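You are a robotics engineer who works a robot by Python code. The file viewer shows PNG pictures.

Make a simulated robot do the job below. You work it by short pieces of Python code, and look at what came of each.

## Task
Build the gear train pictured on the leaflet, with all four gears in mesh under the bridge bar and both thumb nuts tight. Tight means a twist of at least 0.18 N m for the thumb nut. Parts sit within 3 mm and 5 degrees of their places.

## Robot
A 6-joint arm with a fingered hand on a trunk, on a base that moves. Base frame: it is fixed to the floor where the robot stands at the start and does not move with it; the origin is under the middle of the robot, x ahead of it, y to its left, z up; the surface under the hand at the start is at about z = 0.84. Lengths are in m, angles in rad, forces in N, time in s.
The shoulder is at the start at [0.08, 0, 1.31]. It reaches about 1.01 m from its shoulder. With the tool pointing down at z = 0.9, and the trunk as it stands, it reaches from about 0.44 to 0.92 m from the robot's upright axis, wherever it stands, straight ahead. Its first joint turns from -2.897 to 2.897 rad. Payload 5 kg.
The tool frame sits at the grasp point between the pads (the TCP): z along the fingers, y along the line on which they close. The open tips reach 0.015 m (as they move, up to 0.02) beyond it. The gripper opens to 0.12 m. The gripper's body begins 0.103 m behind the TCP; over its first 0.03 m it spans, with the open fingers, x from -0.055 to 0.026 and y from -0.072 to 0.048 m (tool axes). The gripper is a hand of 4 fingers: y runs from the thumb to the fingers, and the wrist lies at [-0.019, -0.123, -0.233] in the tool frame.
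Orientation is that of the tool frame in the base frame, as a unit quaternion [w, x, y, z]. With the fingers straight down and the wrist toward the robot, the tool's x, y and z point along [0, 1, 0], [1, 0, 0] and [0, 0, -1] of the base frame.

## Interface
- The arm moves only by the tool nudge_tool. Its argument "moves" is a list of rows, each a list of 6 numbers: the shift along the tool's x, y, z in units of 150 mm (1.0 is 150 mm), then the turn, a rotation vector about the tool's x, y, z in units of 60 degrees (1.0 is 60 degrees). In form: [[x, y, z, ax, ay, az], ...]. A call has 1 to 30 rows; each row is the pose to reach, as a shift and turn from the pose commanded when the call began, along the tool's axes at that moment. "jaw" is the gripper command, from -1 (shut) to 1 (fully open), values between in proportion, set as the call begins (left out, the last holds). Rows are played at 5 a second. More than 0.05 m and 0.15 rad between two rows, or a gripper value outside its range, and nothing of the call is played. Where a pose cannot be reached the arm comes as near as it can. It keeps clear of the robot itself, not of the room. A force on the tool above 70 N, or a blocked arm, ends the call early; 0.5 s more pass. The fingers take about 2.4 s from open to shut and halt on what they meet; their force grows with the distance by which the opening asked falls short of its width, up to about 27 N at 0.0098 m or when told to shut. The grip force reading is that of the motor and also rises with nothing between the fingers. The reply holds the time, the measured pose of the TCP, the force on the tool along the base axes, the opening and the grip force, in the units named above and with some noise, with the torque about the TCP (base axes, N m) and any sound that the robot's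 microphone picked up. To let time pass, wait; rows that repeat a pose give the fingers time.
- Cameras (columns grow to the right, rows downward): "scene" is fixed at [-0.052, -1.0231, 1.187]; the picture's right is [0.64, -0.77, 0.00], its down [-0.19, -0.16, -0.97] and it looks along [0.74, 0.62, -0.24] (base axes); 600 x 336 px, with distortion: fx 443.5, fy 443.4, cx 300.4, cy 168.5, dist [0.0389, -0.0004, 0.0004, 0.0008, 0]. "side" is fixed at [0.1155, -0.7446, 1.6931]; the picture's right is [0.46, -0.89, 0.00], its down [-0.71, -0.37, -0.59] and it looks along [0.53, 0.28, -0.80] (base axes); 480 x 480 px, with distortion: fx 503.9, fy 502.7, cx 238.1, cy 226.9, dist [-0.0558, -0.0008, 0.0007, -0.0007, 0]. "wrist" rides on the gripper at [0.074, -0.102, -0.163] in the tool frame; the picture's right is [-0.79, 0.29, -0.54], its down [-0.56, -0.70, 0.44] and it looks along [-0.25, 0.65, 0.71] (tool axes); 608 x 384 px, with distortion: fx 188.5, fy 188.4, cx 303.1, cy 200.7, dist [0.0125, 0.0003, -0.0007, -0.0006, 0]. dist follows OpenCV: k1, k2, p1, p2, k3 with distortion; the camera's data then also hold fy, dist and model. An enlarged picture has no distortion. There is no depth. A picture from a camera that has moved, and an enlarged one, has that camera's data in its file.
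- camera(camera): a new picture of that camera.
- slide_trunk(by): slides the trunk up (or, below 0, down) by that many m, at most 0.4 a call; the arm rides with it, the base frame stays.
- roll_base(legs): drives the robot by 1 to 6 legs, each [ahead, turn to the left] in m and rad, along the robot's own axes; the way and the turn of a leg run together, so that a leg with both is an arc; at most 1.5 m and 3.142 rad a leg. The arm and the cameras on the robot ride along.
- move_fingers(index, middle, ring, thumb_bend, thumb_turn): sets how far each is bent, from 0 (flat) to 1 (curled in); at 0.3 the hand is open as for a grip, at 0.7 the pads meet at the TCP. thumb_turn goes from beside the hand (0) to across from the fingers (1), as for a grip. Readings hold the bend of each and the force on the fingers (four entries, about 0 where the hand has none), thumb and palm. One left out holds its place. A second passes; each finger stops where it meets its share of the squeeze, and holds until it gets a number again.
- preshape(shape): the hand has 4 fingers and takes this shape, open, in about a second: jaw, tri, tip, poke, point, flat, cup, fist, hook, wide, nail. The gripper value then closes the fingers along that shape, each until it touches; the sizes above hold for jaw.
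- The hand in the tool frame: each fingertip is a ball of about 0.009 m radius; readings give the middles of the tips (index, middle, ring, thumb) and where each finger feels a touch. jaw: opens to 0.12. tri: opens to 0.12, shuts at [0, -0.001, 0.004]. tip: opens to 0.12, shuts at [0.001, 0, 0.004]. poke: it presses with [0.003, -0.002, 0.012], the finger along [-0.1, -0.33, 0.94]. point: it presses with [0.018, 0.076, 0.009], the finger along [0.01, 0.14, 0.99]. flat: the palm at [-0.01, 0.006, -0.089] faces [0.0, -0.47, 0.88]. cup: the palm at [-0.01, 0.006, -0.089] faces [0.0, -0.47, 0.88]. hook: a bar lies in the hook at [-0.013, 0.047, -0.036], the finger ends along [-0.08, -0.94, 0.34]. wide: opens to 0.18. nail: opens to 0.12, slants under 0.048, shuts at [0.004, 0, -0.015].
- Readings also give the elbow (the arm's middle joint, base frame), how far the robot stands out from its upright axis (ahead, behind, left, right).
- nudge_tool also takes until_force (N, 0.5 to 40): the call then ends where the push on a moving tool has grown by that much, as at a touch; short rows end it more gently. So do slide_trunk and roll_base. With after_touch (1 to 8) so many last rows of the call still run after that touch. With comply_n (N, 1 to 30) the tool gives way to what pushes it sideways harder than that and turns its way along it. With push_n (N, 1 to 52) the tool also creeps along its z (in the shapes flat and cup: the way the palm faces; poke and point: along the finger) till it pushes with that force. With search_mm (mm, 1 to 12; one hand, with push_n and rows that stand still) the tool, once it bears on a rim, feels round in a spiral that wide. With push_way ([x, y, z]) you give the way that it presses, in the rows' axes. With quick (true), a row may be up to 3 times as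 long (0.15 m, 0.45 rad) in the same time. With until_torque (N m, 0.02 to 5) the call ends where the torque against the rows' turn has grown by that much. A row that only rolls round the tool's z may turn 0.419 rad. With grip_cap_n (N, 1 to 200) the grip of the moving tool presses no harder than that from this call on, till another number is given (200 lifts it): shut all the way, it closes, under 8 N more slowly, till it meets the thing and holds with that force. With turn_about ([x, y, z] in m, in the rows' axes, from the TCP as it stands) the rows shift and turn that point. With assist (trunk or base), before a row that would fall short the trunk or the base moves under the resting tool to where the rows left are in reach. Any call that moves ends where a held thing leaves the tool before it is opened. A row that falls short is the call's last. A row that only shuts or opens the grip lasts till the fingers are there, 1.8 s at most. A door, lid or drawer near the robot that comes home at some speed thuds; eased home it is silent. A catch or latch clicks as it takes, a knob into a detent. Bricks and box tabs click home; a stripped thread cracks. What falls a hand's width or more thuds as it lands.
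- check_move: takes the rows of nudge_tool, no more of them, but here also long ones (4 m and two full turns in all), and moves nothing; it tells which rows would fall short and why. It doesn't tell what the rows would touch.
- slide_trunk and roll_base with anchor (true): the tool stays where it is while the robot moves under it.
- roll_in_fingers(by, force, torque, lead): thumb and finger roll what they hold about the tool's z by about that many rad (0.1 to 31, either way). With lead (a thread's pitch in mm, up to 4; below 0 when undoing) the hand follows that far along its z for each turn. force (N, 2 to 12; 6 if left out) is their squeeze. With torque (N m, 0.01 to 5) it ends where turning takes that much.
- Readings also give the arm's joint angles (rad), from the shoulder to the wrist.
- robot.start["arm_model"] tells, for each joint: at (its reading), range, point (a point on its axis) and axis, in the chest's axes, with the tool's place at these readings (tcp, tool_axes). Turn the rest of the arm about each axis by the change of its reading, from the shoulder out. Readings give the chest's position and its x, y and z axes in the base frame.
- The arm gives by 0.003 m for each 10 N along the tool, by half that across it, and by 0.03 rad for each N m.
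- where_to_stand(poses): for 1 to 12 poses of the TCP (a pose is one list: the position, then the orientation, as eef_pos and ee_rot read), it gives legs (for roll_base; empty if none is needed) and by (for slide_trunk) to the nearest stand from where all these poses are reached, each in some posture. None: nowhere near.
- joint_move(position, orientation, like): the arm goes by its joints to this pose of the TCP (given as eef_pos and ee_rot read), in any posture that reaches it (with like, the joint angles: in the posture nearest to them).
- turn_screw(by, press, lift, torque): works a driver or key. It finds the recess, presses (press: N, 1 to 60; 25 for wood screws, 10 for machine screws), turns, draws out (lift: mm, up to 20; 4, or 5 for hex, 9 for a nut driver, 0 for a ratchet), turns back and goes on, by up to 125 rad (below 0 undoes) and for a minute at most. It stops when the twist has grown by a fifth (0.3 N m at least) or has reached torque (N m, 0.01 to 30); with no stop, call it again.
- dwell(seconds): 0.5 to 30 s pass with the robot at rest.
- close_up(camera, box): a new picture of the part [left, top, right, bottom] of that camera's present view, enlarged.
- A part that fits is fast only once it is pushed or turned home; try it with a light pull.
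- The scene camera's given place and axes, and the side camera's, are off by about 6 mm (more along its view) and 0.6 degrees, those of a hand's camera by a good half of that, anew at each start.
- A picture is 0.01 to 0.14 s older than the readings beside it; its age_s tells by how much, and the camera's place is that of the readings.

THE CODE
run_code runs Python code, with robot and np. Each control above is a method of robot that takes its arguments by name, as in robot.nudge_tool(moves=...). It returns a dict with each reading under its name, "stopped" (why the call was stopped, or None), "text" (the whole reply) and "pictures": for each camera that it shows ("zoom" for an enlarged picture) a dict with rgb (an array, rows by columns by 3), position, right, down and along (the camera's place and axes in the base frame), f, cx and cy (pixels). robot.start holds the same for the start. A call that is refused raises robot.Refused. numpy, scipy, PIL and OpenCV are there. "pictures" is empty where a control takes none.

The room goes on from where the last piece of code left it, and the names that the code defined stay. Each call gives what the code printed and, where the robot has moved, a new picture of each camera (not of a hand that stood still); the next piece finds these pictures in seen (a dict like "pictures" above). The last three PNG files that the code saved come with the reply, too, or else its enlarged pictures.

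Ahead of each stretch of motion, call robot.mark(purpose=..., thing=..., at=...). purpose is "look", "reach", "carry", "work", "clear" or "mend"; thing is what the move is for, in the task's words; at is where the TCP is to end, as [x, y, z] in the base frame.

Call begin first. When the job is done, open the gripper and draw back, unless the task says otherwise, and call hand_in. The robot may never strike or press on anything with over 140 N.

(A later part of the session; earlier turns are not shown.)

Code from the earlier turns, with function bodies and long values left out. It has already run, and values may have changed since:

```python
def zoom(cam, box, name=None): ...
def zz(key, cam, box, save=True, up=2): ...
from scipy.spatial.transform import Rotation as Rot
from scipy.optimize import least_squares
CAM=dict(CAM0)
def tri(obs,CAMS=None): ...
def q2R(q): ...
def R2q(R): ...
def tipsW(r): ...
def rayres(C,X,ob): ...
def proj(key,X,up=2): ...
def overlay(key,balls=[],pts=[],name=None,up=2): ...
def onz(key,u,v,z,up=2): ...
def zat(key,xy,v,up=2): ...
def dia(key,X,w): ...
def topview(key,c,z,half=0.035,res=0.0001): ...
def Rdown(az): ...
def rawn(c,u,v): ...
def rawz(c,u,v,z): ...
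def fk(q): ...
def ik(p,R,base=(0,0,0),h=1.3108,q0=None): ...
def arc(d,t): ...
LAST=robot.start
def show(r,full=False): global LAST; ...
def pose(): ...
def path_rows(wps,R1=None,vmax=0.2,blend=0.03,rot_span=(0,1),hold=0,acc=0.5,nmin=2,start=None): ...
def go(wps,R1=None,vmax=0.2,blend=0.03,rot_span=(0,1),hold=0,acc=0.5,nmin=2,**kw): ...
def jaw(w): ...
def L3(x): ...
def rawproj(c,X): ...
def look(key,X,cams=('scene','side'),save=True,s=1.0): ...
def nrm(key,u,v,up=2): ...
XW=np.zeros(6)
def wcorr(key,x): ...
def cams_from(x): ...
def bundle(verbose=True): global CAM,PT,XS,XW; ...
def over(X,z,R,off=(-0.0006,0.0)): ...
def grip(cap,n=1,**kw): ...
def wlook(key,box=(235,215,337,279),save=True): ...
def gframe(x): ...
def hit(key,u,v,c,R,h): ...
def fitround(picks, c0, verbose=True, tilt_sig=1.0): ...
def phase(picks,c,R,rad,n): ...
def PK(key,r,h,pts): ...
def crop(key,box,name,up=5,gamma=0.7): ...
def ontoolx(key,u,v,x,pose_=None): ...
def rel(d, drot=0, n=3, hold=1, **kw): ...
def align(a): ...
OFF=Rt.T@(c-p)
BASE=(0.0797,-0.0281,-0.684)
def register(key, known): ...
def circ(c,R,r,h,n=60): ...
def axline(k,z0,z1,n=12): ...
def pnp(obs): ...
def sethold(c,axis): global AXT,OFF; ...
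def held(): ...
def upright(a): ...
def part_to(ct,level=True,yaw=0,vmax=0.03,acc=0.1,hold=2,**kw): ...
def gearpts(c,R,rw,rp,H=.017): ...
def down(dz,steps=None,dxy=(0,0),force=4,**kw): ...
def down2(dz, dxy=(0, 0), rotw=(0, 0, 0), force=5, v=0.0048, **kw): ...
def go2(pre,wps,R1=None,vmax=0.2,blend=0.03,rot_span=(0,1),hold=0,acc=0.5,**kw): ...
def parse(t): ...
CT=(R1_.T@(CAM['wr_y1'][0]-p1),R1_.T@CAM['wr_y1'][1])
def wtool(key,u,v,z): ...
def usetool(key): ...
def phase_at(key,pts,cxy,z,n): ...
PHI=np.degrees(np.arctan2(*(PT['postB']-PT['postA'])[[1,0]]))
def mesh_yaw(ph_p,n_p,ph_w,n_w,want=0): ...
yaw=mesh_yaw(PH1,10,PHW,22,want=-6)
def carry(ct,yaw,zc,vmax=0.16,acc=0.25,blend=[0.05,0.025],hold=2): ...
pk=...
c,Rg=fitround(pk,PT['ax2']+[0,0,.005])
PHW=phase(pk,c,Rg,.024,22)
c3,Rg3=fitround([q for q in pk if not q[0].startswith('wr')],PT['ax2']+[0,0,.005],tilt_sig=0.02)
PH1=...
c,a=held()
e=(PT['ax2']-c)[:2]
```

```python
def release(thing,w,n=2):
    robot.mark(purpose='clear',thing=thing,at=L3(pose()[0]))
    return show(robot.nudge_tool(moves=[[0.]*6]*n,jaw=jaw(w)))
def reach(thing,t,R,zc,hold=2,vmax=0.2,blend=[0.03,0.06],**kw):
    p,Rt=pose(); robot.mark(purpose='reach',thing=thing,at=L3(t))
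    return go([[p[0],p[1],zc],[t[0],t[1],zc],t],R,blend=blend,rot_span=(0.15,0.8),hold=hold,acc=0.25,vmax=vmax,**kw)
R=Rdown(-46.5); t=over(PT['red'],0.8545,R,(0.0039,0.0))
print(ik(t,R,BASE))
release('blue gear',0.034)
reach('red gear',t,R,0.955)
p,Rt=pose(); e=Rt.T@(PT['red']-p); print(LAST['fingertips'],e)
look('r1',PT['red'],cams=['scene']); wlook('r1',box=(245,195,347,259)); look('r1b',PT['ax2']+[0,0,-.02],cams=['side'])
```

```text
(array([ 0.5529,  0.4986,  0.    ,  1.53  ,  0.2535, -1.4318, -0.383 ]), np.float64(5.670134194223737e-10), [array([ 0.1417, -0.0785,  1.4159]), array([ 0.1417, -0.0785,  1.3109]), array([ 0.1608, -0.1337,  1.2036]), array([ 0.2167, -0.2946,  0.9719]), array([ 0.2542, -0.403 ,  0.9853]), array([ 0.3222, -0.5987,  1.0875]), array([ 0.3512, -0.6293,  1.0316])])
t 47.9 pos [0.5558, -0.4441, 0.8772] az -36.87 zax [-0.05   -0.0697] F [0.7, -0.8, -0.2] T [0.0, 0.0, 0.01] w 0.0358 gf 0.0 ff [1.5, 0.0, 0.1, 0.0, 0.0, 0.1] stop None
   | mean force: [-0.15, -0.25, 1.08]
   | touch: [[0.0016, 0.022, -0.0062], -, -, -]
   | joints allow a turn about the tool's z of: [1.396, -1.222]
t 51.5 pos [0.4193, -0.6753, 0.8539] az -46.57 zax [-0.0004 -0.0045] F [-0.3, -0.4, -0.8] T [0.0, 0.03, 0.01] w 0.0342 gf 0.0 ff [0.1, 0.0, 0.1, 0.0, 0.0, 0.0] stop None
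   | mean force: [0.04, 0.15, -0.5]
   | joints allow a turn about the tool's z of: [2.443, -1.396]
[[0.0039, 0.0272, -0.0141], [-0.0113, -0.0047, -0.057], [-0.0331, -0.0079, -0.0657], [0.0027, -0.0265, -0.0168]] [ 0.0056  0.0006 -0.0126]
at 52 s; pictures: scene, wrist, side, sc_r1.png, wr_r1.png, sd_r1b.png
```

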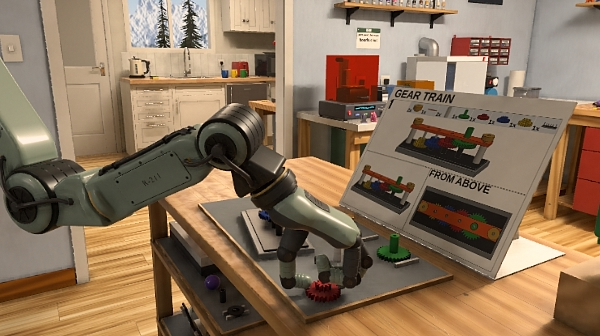

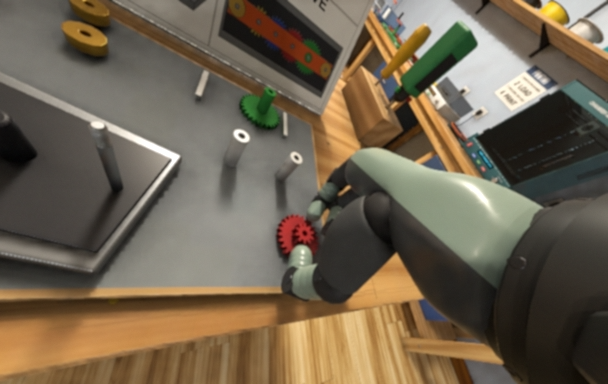

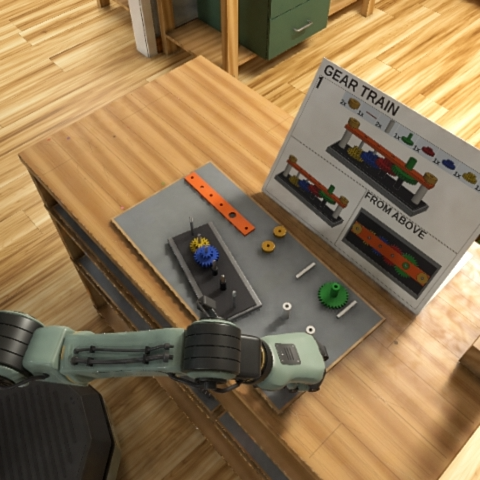

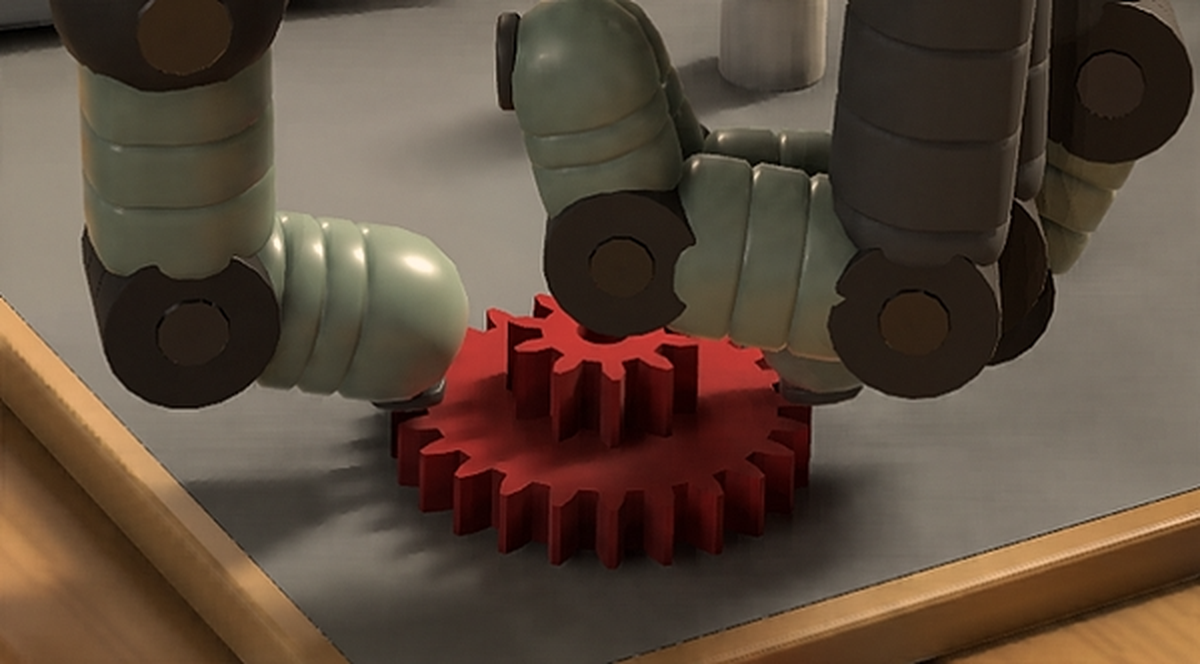

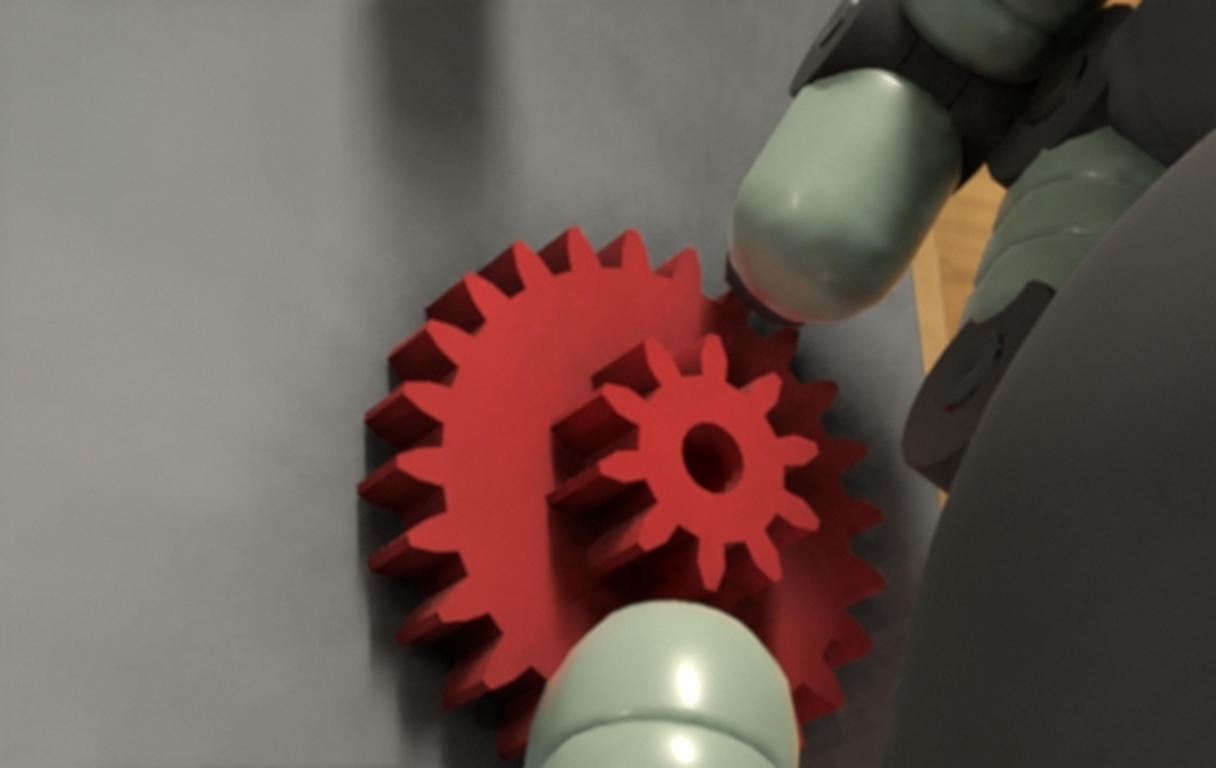

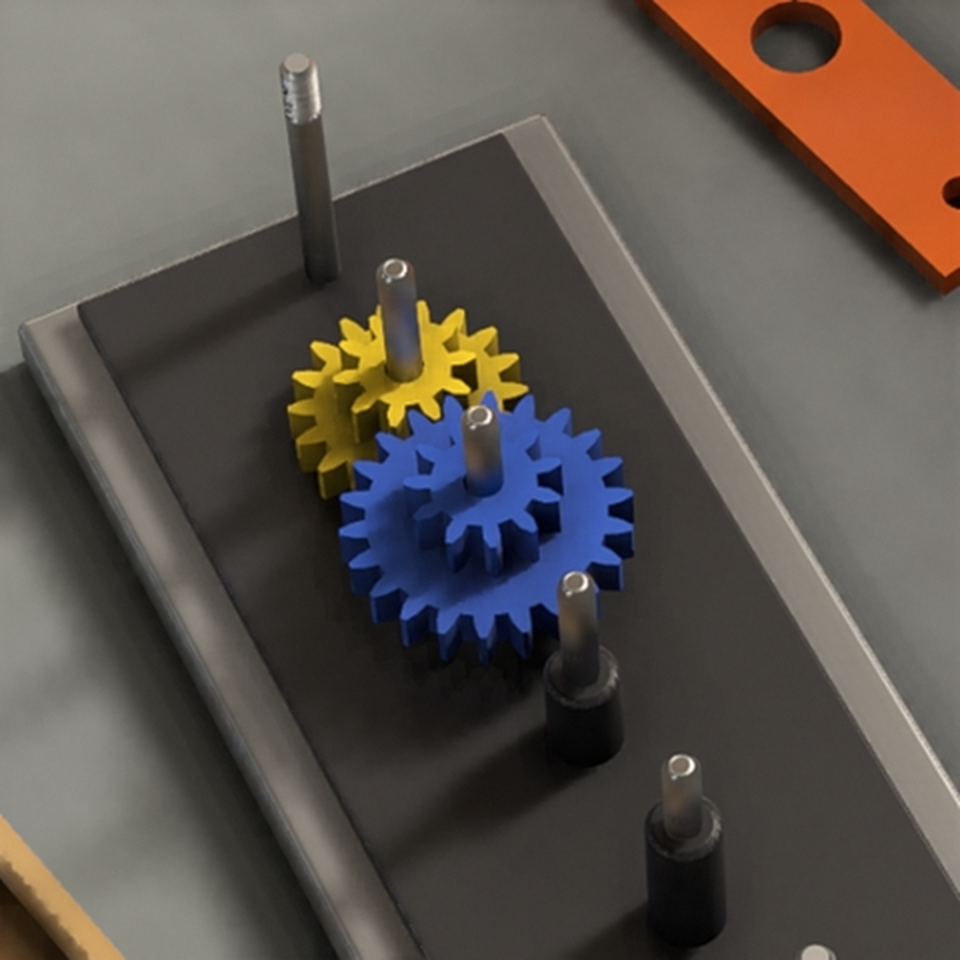

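```python
PH2=phase_at('sd_r1b',[(493,543),(450,537),(414,517),(402,484),(415,452),(536,531),(561,499),(560,463),(536,431)],PT['ax2'],0.892,11); print(PH2)
e=wtool('wr_r1',713,457,-0.0126); print(e)
rel([np.clip(e[0]-0.0036,-.002,.002)*0.7,0.0,0.0027],n=3,hold=1,jaw=jaw(0.029))
p,Rt=pose(); e=Rt.T@(PT['red']-p); print(e,LAST['fingertips'])
if abs(e[0]-0.0044)<0.0016:
    if LAST['finger forces'][0]+LAST['finger forces'][4]<0.6: show(robot.nudge_tool(moves=[[0]*6]*2,push_n=2))
    show(robot.nudge_tool(moves=[[0]*6]*5,push_n=2,jaw=-1,grip_cap_n=9))
    robot.mark(purpose='carry',thing='red gear',at=L3([0.535,-0.474,0.886]))
    if min(LAST['finger forces'][0],LAST['finger forces'][4])>4:
        rel([0,0,-0.02],n=4,hold=0)
print(LAST['fingertips'])
look('r2',PT['red']+[0,0,.012],cams=['scene']); wlook('r2',box=(245,195,347,259))
```

```text
r [12.  11.8 13.  13.2 12.7 12.8 12.9 12.5 12.5] ang [-143.5 -177.6  149.9  120.3   91.7 -110.3  -77.8  -46.2  -11.7]
-11.992695370758053
[ 0.0042  0.0002 -0.0126]
t 52.9 pos [0.4192, -0.6755, 0.8528] az -46.57 zax [-0.0004 -0.0045] F [-0.2, -1.3, 0.4] T [0.0, -0.01, -0.02] w 0.0286 gf 0.1 ff [0.5, 0.0, 0.1, 0.0, 0.0, 0.1] stop None
   | touch: [[0.0077, 0.0189, -0.0052], -, -, -]
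   | joints allow a turn about the tool's z of: [2.443, -1.396]
[ 0.0058  0.0006 -0.0137] [[0.0036, 0.0242, -0.0147], [-0.0123, -0.0061, -0.0564], [-0.0336, -0.0074, -0.0653], [0.0029, -0.0238, -0.0155]]
t 53.7 pos [0.4193, -0.6756, 0.8523] az -46.57 zax [-0.0004 -0.0045] F [-0.2, -0.4, 1.8] T [-0.01, -0.04, 0.01] w 0.0288 gf 0.0 ff [1.5, 0.1, 0.0, 0.1, 0.0, 0.0] stop None
   | mean force: [0.11, 0.09, 1.6]
   | touch: [[0.008, 0.019, -0.0056], -, -, -]
   | joints allow a turn about the tool's z of: [2.443, -1.396]
t 55.6 pos [0.4208, -0.6749, 0.8498] az -46.57 zax [ 0.0004 -0.0063] F [-0.3, 0.8, 2.7] T [-0.02, -0.02, 0.0] w 0.018 gf 9.2 ff [7.1, 0.0, 0.0, 0.0, 7.3, 0.0] stop None
   | mean force: [0.6, 0.26, 1.99]
   | touch: [[0.0031, 0.0096, -0.0108], -, -, [0.0021, -0.0134, -0.0143]]
   | joints allow a turn about the tool's z of: [2.443, -1.396]
t 56.9 pos [0.4198, -0.6754, 0.8691] az -46.57 zax [ 0.0004 -0.0063] F [-0.1, 0.8, -0.4] T [-0.01, 0.0, 0.0] w 0.0176 gf 8.7 ff [6.5, 0.0, 0.0, 0.0, 6.0, 0.1] stop None
   | touch: [[0.002, 0.0098, -0.0104], -, -, [0.0016, -0.0128, -0.013]]
   | joints allow a turn about the tool's z of: [2.443, -1.571]
[[0.0033, 0.0165, -0.0151], [-0.0121, -0.0023, -0.069], [-0.0334, -0.0045, -0.077], [0.0023, -0.0197, -0.0167]]
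at 57 s; pictures: scene, wrist, side, sc_r2.png, wr_r2.png
```

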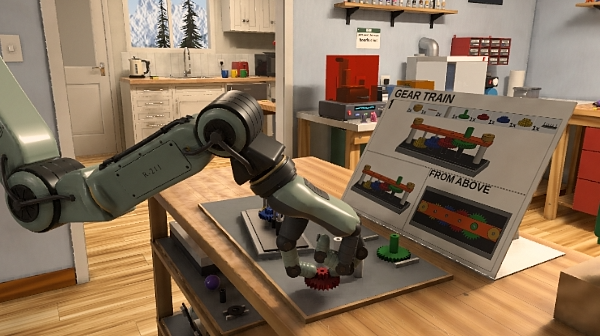

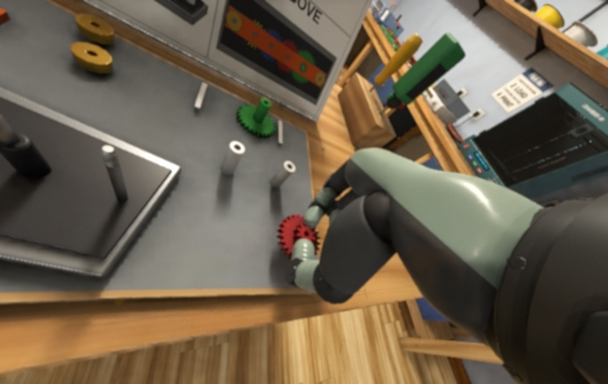

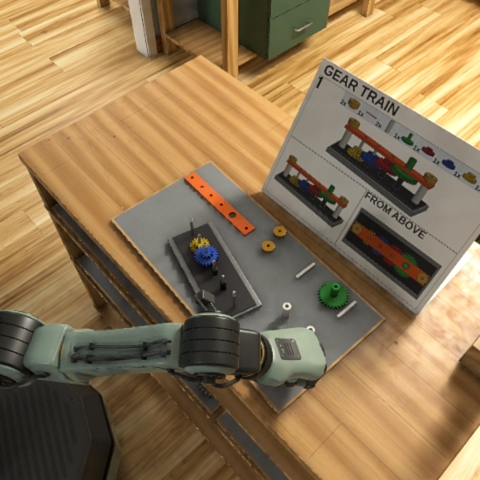

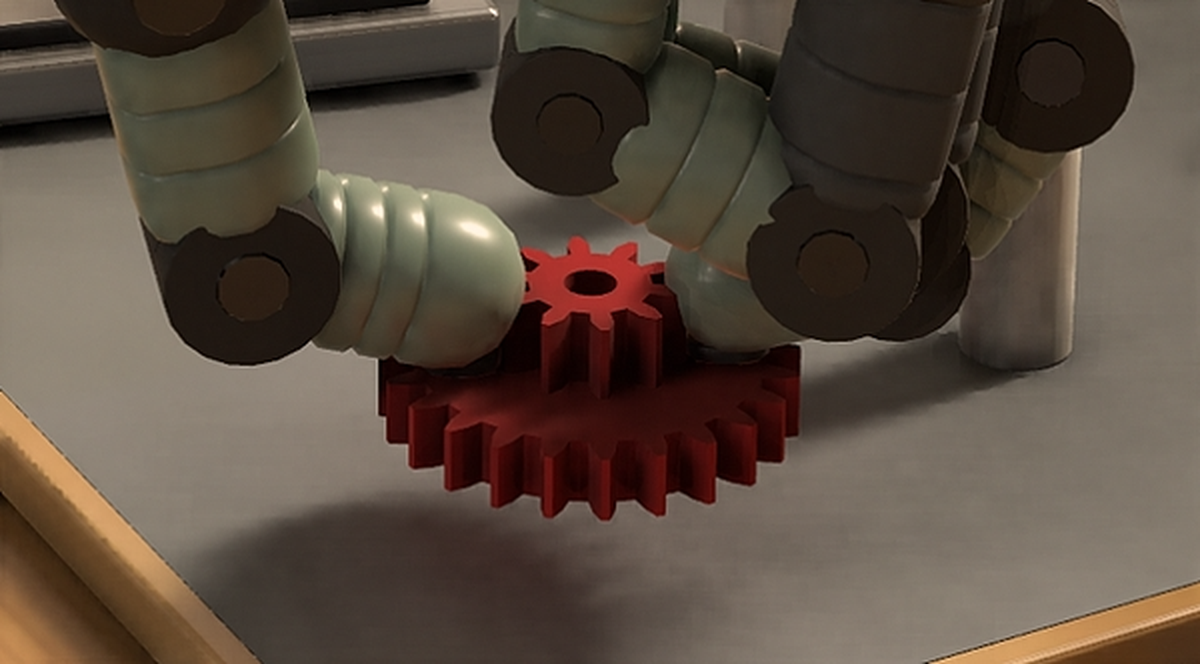

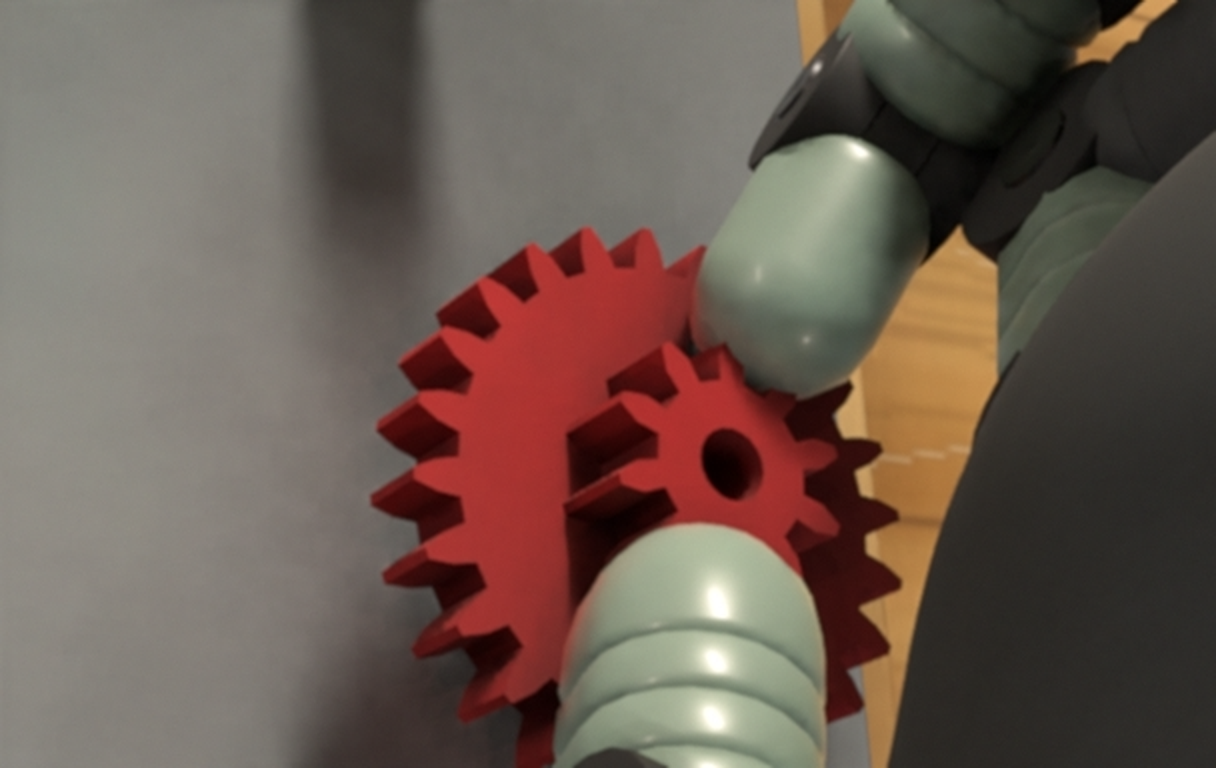

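```python
usetool('wr_r2')
pk=PK('wr_r2',0,.017,[(732,463)])+PK('sc_r2',0,.017,[(591,282)])+PK('wr_r2',.012,.017,[(667,343),(622,394),(620,478),(836,454),(838,530)])\
 +PK('wr_r2',.026,.008,[(646,229),(588,228),(531,245),(482,280),(441,330),(418,394),(413,468),(422,549),(881,447),(898,515),(901,584),(889,650)])+PK('wr_r2',.026,0,[(436,316),(399,366),(376,430),(371,501),(384,579),(414,654),(461,720)])\
 +PK('sc_r2',.026,0,[(604,520),(549,518),(657,516),(497,508),(709,503),(450,490),(750,485),(413,468),(781,462)])+PK('sc_r2',.012,.017,[(576,237),(634,243),(606,330),(546,325)])
c,Rg=fitround(pk,PT['red']+[0,0,.0]); print(phase(pk,c,Rg,.012,10),phase(pk,c,Rg,.026,24))
sethold(c,Rg[:,2]); PHW=phase(pk,c,Rg,.026,24)[0]
yaw=mesh_yaw(PH2,11,PHW,24,want=10); print('yaw',yaw)
carry(PT['ax3']+[0,0,0.003],yaw,0.948,blend=[0.045,0.025])
look('r3',PT['ax3']+[0,0,.0]); wlook('r3',box=(240,205,342,269))
```

```text
bottom centre [ 0.4212 -0.6704  0.8691] axis [ 0.0099 -0.0328  0.9994] tilt deg 1.97 rms 0.28
 in tool [ 0.0045 -0.0027 -0.    ] [-0.0195  0.0355 -0.9992]
(np.float64(9.988810521116239), np.float64(0.9749416724804417)) (np.float64(-3.17549589220302), np.float64(0.7776092130592498))
yaw 14.088795959717988
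t 60.1 pos [0.537, -0.4794, 0.9171] az -32.60 zax [ 0.0189 -0.0261] F [0.6, -0.2, -0.3] T [0.01, -0.02, -0.01] w 0.0166 gf 9.1 ff [7.6, 0.1, 0.1, 0.1, 7.4, 0.0] stop None
   | mean force: [0.0, -0.22, -0.47]
   | touch: [[0.0036, 0.0099, -0.0096], -, -, [0.002, -0.0119, -0.0124]]
   | joints allow a turn about the tool's z of: [1.396, -1.047]
   part error mm [ 0.59 -3.07  3.15] axis [ 0.0005 -0.0094  1.    ]
at 60 s; pictures: scene, wrist, side, sc_r3.png, sd_r3.png, wr_r3.png
```

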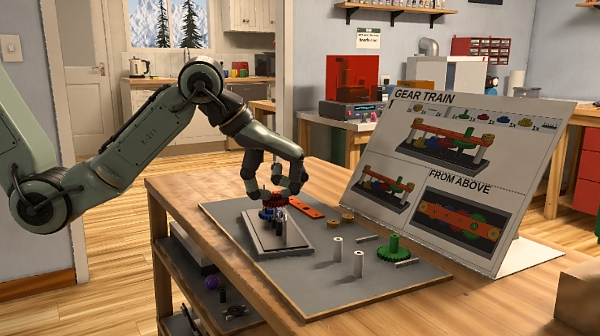

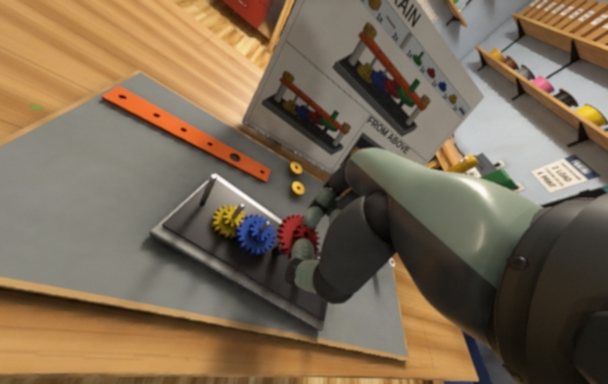

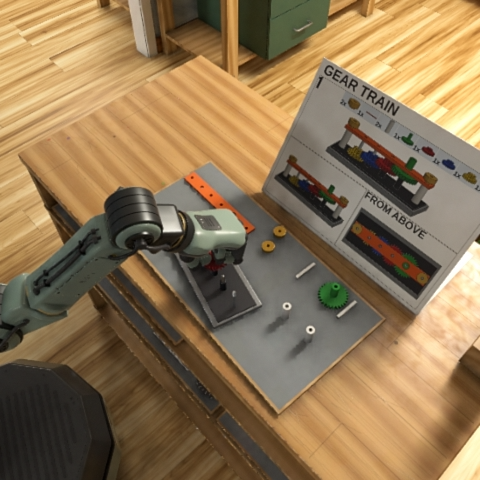

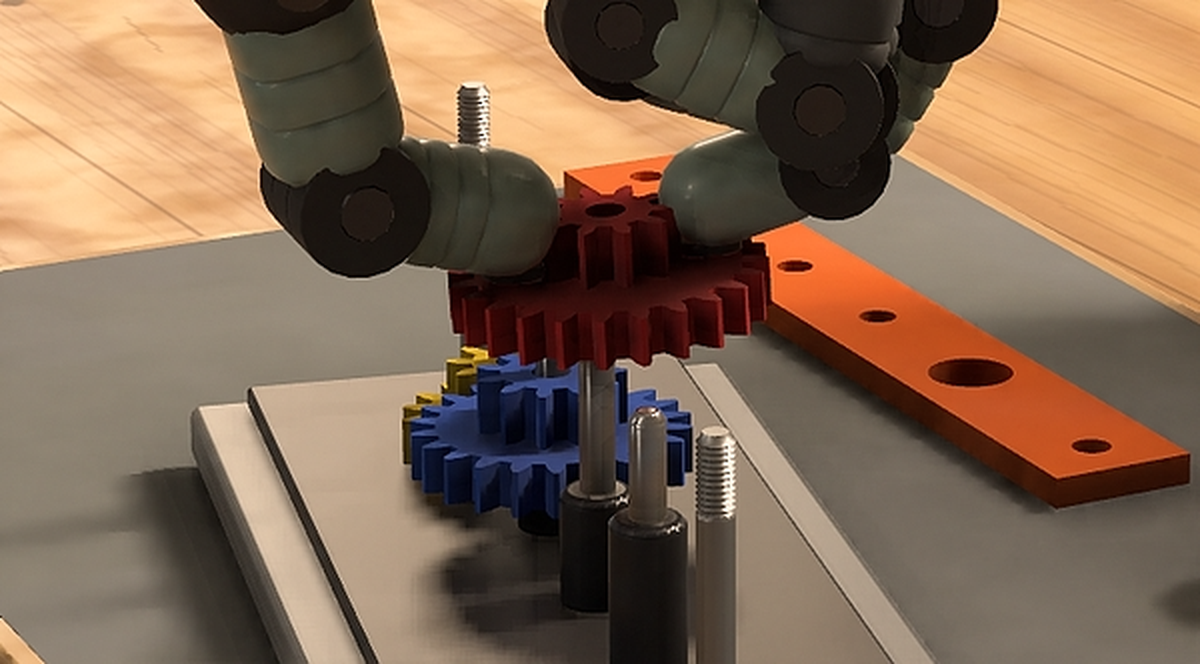

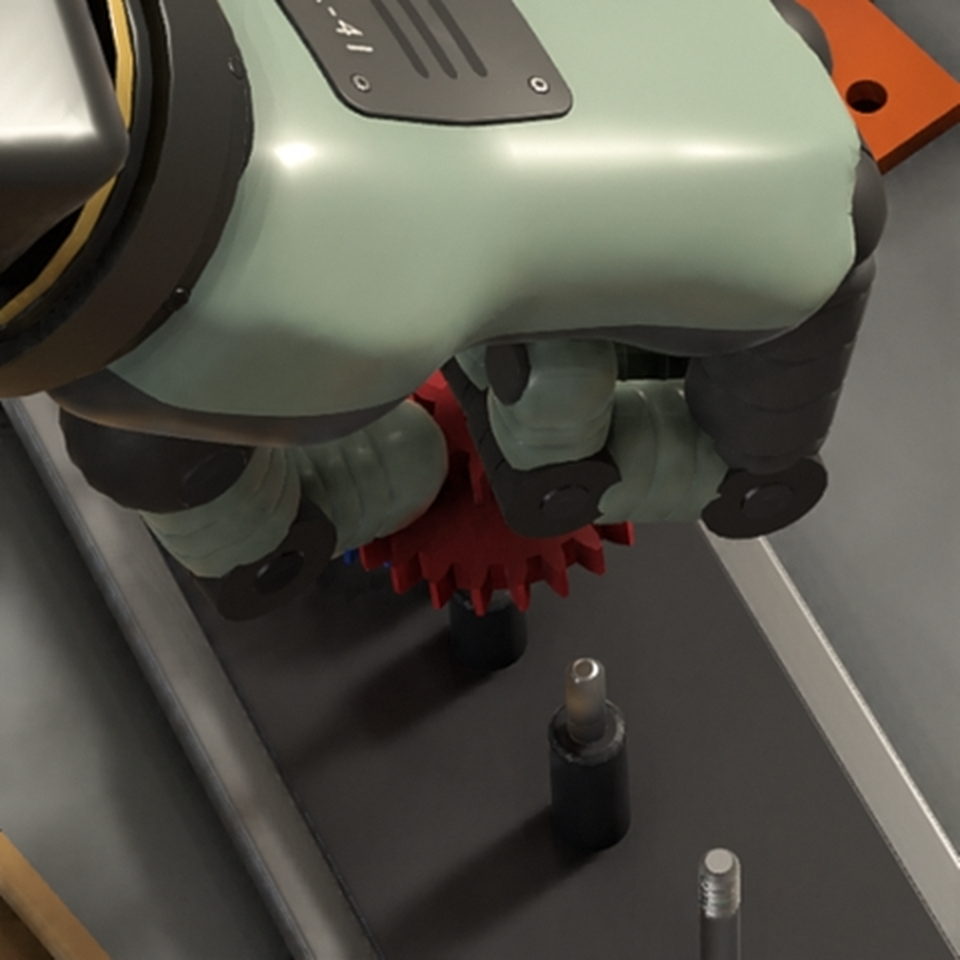

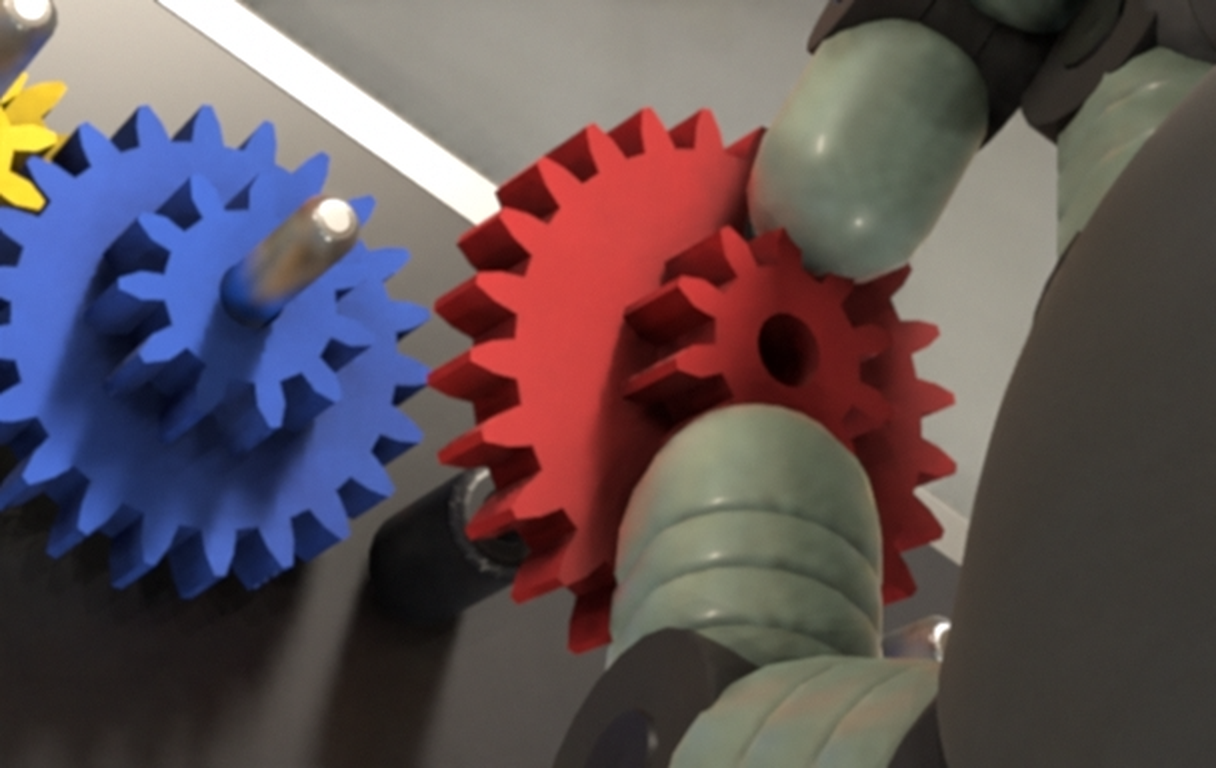

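```python
register('wr_r3',[(PT['ax2'],(336,216)),(PT['ax1'],(30,6))])
pk=PK('wr_r3',0,.017,[(788,349)])+PK('sc_r3',0,.017,[(605,210)])+PK('wr_r3',.012,.017,[(725,228),(680,279),(677,363),(893,415)])\
 +PK('wr_r3',.026,.008,[(706,110),(648,108),(591,125),(542,160),(501,210),(477,275),(471,349),(481,430),(938,331),(954,397),(956,467),(943,534)])+PK('wr_r3',.026,0,[(496,195),(457,243),(434,306),(428,380),(439,457),(469,533),(514,599),(571,650)])\
 +PK('sc_r3',.026,0,[(604,369),(562,368),(646,365),(522,361),(686,358),(489,350),(722,347),(464,338),(750,333)])+PK('sd_r3',.026,0,[(480,614),(524,611),(438,608),(565,596),(397,591),(603,572),(364,564),(632,541)])
c,Rg=fitround(pk,PT['ax3']+[0,0,.005]); PHW=phase(pk,c,Rg,.026,24); print(PHW,'error',(c-PT['ax3'])*1000)
c3,Rg3=fitround([q for q in pk if not q[0].startswith('wr')],PT['ax3']+[0,0,.005],tilt_sig=0.02);print('error fixed',(c3-PT['ax3'])*1000)
print([phase([q for q in pk if q[0].startswith(s)],c,Rg,.026,24) for s in ['wr','sc','sd']])
PH2b=phase_at('wr_r3',[(196,175),(140,217),(118,283),(140,355),(275,428),(334,400),(367,341)],PT['ax2'],0.892,11); print(PH2b,PH2)
print('yaw',mesh_yaw(PH2,11,PHW[0],24))
```

```text
reg [-0.3934  0.0986 -0.0851] [-0.08  0.17  0.08 -0.16]
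bottom centre [ 0.5379 -0.4723  0.9151] axis [-0.0292 -0.0124  0.9995] tilt deg 1.82 rms 0.28
 in tool [ 0.0064 -0.0031  0.0019] [-0.0381  0.0121 -0.9992]
(np.float64(-4.436376515089992), np.float64(0.8816888176611744)) error [ 1.2976 -1.2537  4.2225]
bottom centre [ 0.5383 -0.4722  0.915 ] axis [-0.0338 -0.0085  0.9994] tilt deg 2.00 rms 0.20
 in tool [ 0.0068 -0.0028  0.002 ] [-0.0372  0.0061 -0.9993]
error fixed [ 1.6955 -1.139   4.1172]
[(np.float64(-5.206538201041826), np.float64(0.9616578832811278)), (np.float64(-3.2891651060527125), np.float64(0.876652868877415)), (np.float64(-3.6715358162695515), np.float64(0.9726421014028253))]
  r [12.4 12.2 12.4 12.4 13.  12.8 12.6] ang [  18.8   53.6   86.4  118.8 -174.  -143.7 -111. ]
-12.234965744149884 -11.992695370758053
yaw 0.3496765826049604
at 60 s; pictures: none, as the robot has not moved
```

```python
sethold((c+c3)/2,[-0.03,-0.01,1])
part_to(PT['ax3']+[0,0,0.001],yaw=0,hold=1)
c,a=held(); e=(PT['ax3']-c)[:2]
if np.linalg.norm(e)<0.0016:
    down2(c[2]-0.8835,dxy=e*0.6,force=6)
look('r4',PT['ax3']+[0,0,-.015],cams=['scene']); wlook('r4',box=(240,205,342,269))
```

```text
t 61.2 pos [0.5353, -0.4748, 0.9144] az -32.59 zax [-0.0047 -0.0413] F [0.6, 0.1, -0.3] T [-0.01, -0.01, -0.03] w 0.0166 gf 9.2 ff [7.6, 0.1, 0.0, 0.0, 7.4, 0.1] stop None
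   | touch: [[0.0022, 0.0109, -0.01], -, -, [0.002, -0.013, -0.012]]
   | joints allow a turn about the tool's z of: [1.396, -1.047]
   part error mm [-0.25  3.37  0.34] axis [-0.0064  0.0052  1.    ]
at 61 s; pictures: scene, wrist, side, sc_r4.png, wr_r4.png
```

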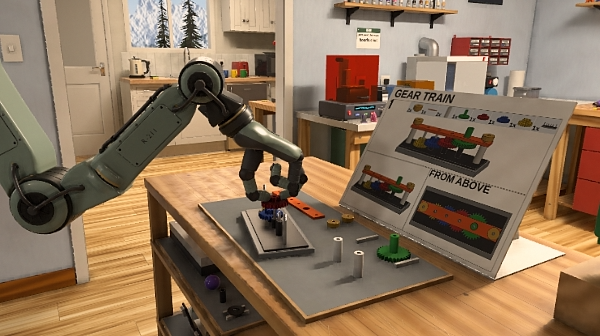

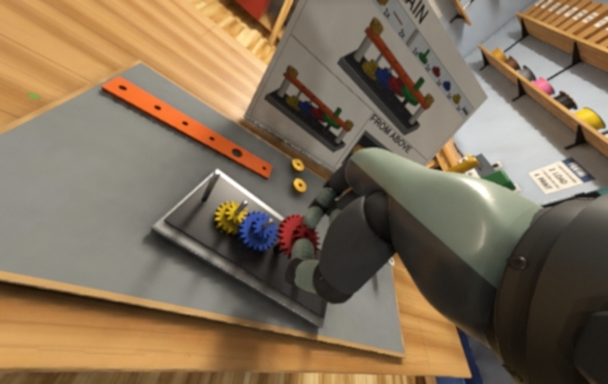

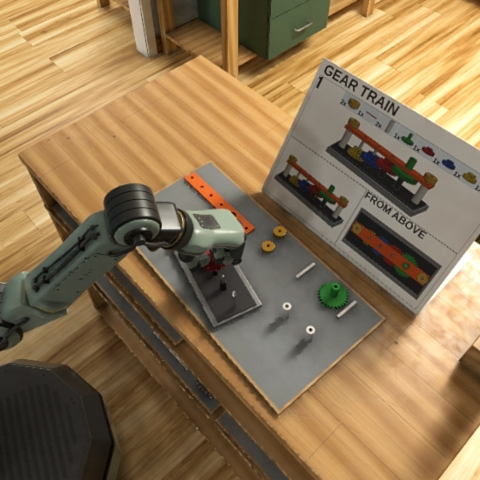

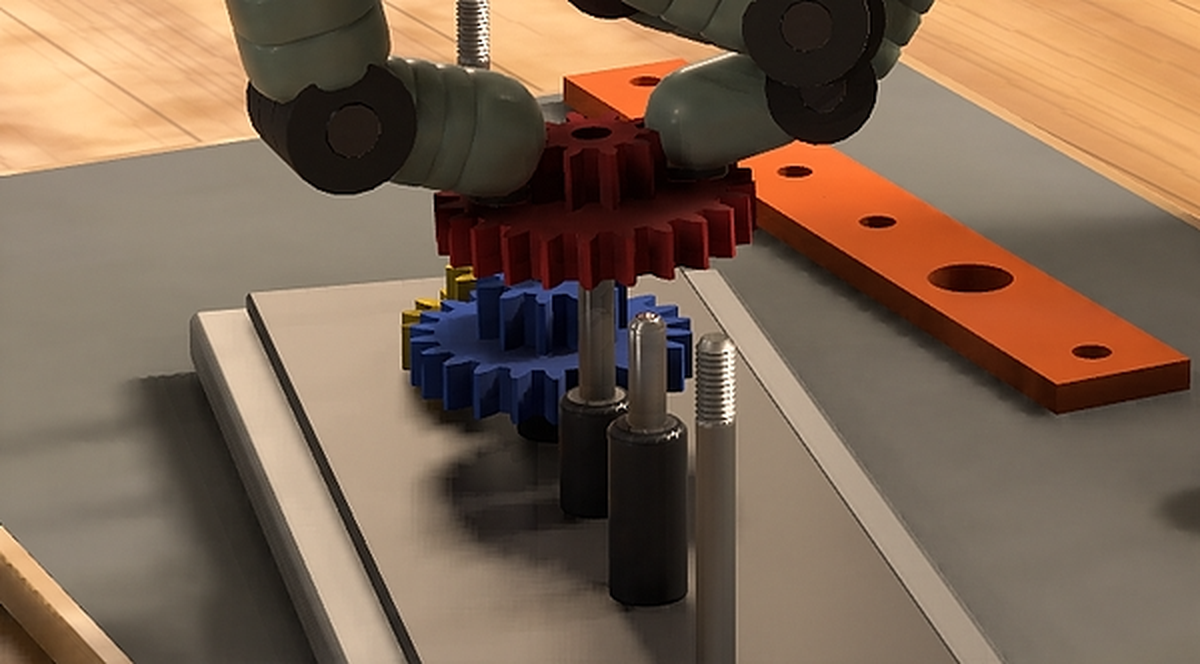

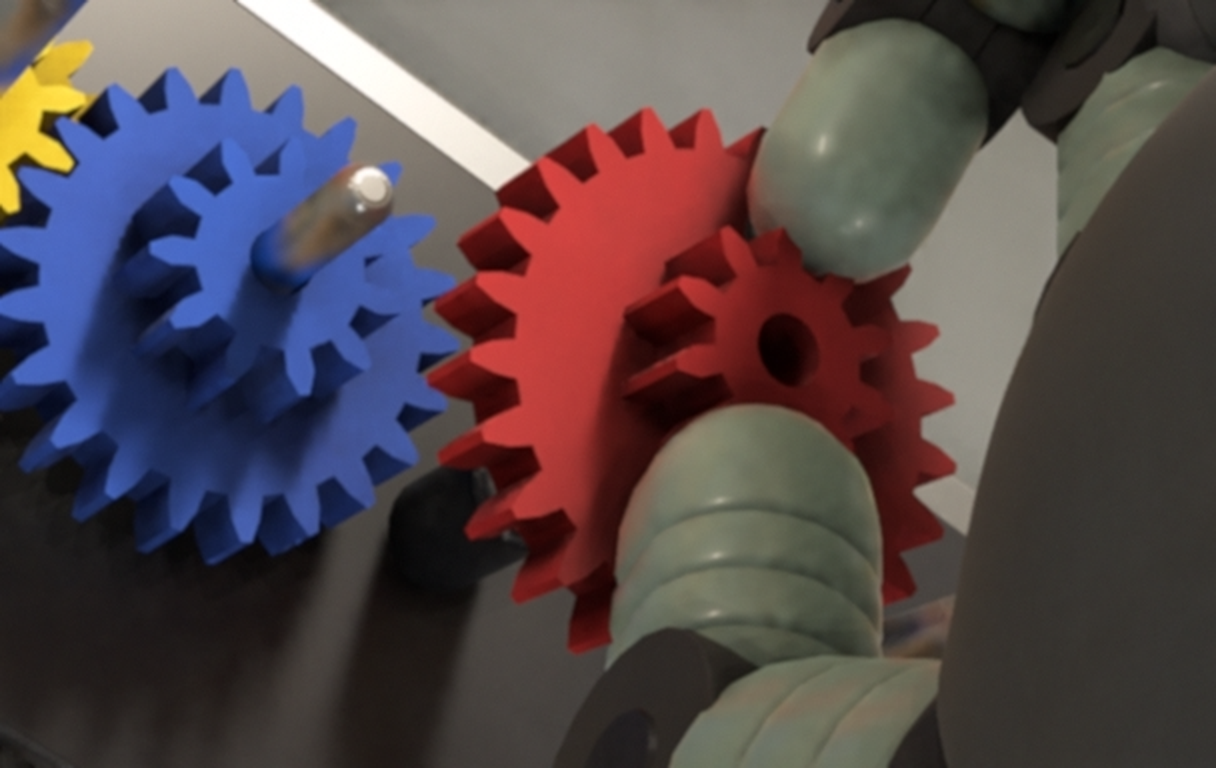

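```python
def lockpart(key,c,axis):
    global PC
    o,R=CAM[key]; PC=(R.T@(c-o),R.T@(np.array(axis)/np.linalg.norm(axis)))
def locate(key,known,fixedobs,H):
    nrm(key,0,0); o,R=wcorr(key,XW)
    def res(x):
        C=dict(CAM); C[key]=(o+x,R); top=o+x+R@(PC[0]+PC[1]*H)
        return np.r_[np.concatenate([rayres(C,X,nrm(key,u,v)) for X,(u,v) in known]+[rayres(C,top,nrm(*ob)) for ob in fixedobs])/0.00015,x/0.002]
    s=least_squares(res,np.zeros(3),x_scale=.001); CAM[key]=(o+s.x,R); print('reg',s.x*1000,np.round(s.fun[:-3]*0.15,2))
    return o+s.x+R@PC[0],R@PC[1]
lockpart('wr_r3',c if False else np.array([0.5381,-0.47225,0.9151]),[-0.03,-0.01,1])
cc,aa=locate('wr_r4',[(PT['ax2'],(371,186))],[('sc_r4',591,133)],0.017); print((cc-PT['ax3'])*1000,aa)
look('r4',PT['ax3']+[0,0,.0],cams=['side'],save=False); overlay('sd_r4',pts=gearpts(cc,upright(aa).T,.026,.012))
```

```text
reg [ 1.5584 -0.8332 -1.7497] [ 0.09 -0.13  0.12 -0.1 ]
[-0.0081  0.5729  1.0149] [-0.001   0.0043  1.    ]
at 61 s; pictures: sd_r4_o.png
```

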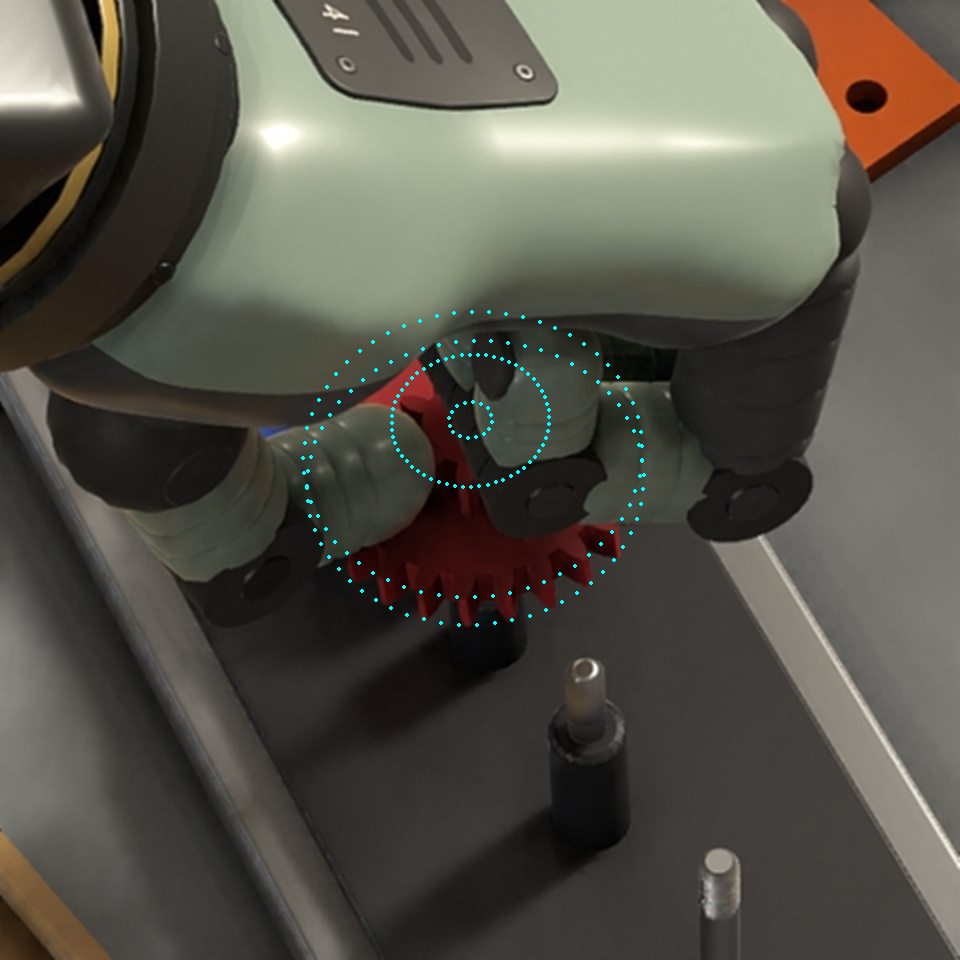

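```python
# from here on keep my own estimate of the tool pose: commanded steps, blended with the readings
EST=None
def meas(): return np.array(LAST['eef_pos']),q2R(LAST['ee_rot'])
def pose(): return EST[0].copy(),EST[1].copy()
def est_from_cam(key):
    global EST
    o,R=CAM[key]; Rt=R@CT[1].T; EST=(o-Rt@CT[0],Rt); print('   est',EST[0],'reading',meas()[0])
if not hasattr(robot,'_raw'):
    RAWN=robot.nudge_tool
def nudge(moves,**kw):
    global EST
    r=show(RAWN(moves=[[float(v) for v in m] for m in moves],**kw)); pm,Rm=meas(); p,R=EST; m=np.array(moves[-1],float)
    pc=p+R@m[:3]*0.15; Rc=R@Rot.from_rotvec(m[3:]*np.pi/3).as_matrix()
    g=np.array([.25,.25,.4])
    if r['stopped'] or 'push_n' in kw: g=np.array([.3,.3,1.0]) if abs(m[0])+abs(m[1])<0.05 else np.ones(3)
    if 'search_mm' in kw or 'comply_n' in kw or 'until_torque' in kw: g=np.ones(3)
    gr=1.0 if (g[0]==1 or r['stopped']) else 0.4
    EST=(pc+g*(pm-pc),Rc@Rot.from_rotvec(gr*Rot.from_matrix(Rc.T@Rm).as_rotvec()).as_matrix())
    print('   reading - commanded mm',np.round((pm-pc)*1000,1))
    return r
def go(wps,R1=None,vmax=0.2,blend=0.03,rot_span=(0,1),hold=0,acc=0.5,nmin=2,**kw):
    return nudge(path_rows(wps,R1,vmax,blend,rot_span,hold,acc,nmin),**kw)
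def rel(d,drot=0,n=3,hold=1,**kw):
    u=(1-np.cos(np.pi*np.arange(1,n+1)/n))/2
    rows=[[d[0]*s/0.15,d[1]*s/0.15,d[2]*s/0.15,0,0,drot*s/60] for s in u]
    return nudge(rows+[rows[-1]]*hold,**kw)
def release(thing,w,n=2):
    robot.mark(purpose='clear',thing=thing,at=L3(pose()[0])); return nudge([[0.]*6]*n,jaw=jaw(w))
def down2(dz,dxy=(0,0),rotw=(0,0,0),force=5,v=0.0048,**kw):
    p,Rt=pose(); c,a=held()
    steps=[0.0005,0.0015,0.004,0.0075]
    while steps[-1]<dz-0.006: steps.append(steps[-1]+v)
    steps=[s for s in steps if s<dz-0.003]+[s for s in [dz-0.002,dz-0.0007,dz] if s>0]
    rows=[]
    for i,s in enumerate(steps):
        f=min(1,(i+1)/min(3,len(steps))); Rw=Rot.from_rotvec(np.array(rotw)*f).as_matrix()
        pn=c+Rw@(p-c)+np.array([dxy[0]*f,dxy[1]*f,-s])
        rows.append(list(Rt.T@(pn-p)/0.15)+list(Rt.T@(np.array(rotw)*f)/(np.pi/3)))
    r=nudge(rows,until_force=force,**kw); print('   part at',held()); return r
est_from_cam('wr_r4'); sethold(cc,aa)
down2(cc[2]-0.8835,dxy=(0.0001,-0.0005),force=6)
look('r5',PT['ax3']+[0,0,-.015],cams=['scene']); wlook('r5',box=(240,205,342,269))
```

```text
est [ 0.5359 -0.4759  0.9126] reading [ 0.5353 -0.4748  0.9144]
t 63.5 pos [0.5358, -0.4759, 0.8866] az -32.75 zax [-0.0038 -0.0431] F [-0.7, -0.5, 3.8] T [0.03, -0.02, -0.04] w 0.0167 gf 8.9 ff [8.9, 0.0, 0.1, 0.0, 9.1, 0.1] stop None
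   | touch: [[0.0018, 0.0098, -0.0099], -, -, [0.0022, -0.0123, -0.0119]]
   | joints allow a turn about the tool's z of: [1.571, -1.222]
   reading - commanded mm [-0.2  0.5  2.3]
   part at (array([ 0.5366, -0.4709,  0.8844]), array([-0.0023,  0.0045,  1.    ]))
at 63 s; pictures: scene, wrist, side, sc_r5.png, wr_r5.png
```

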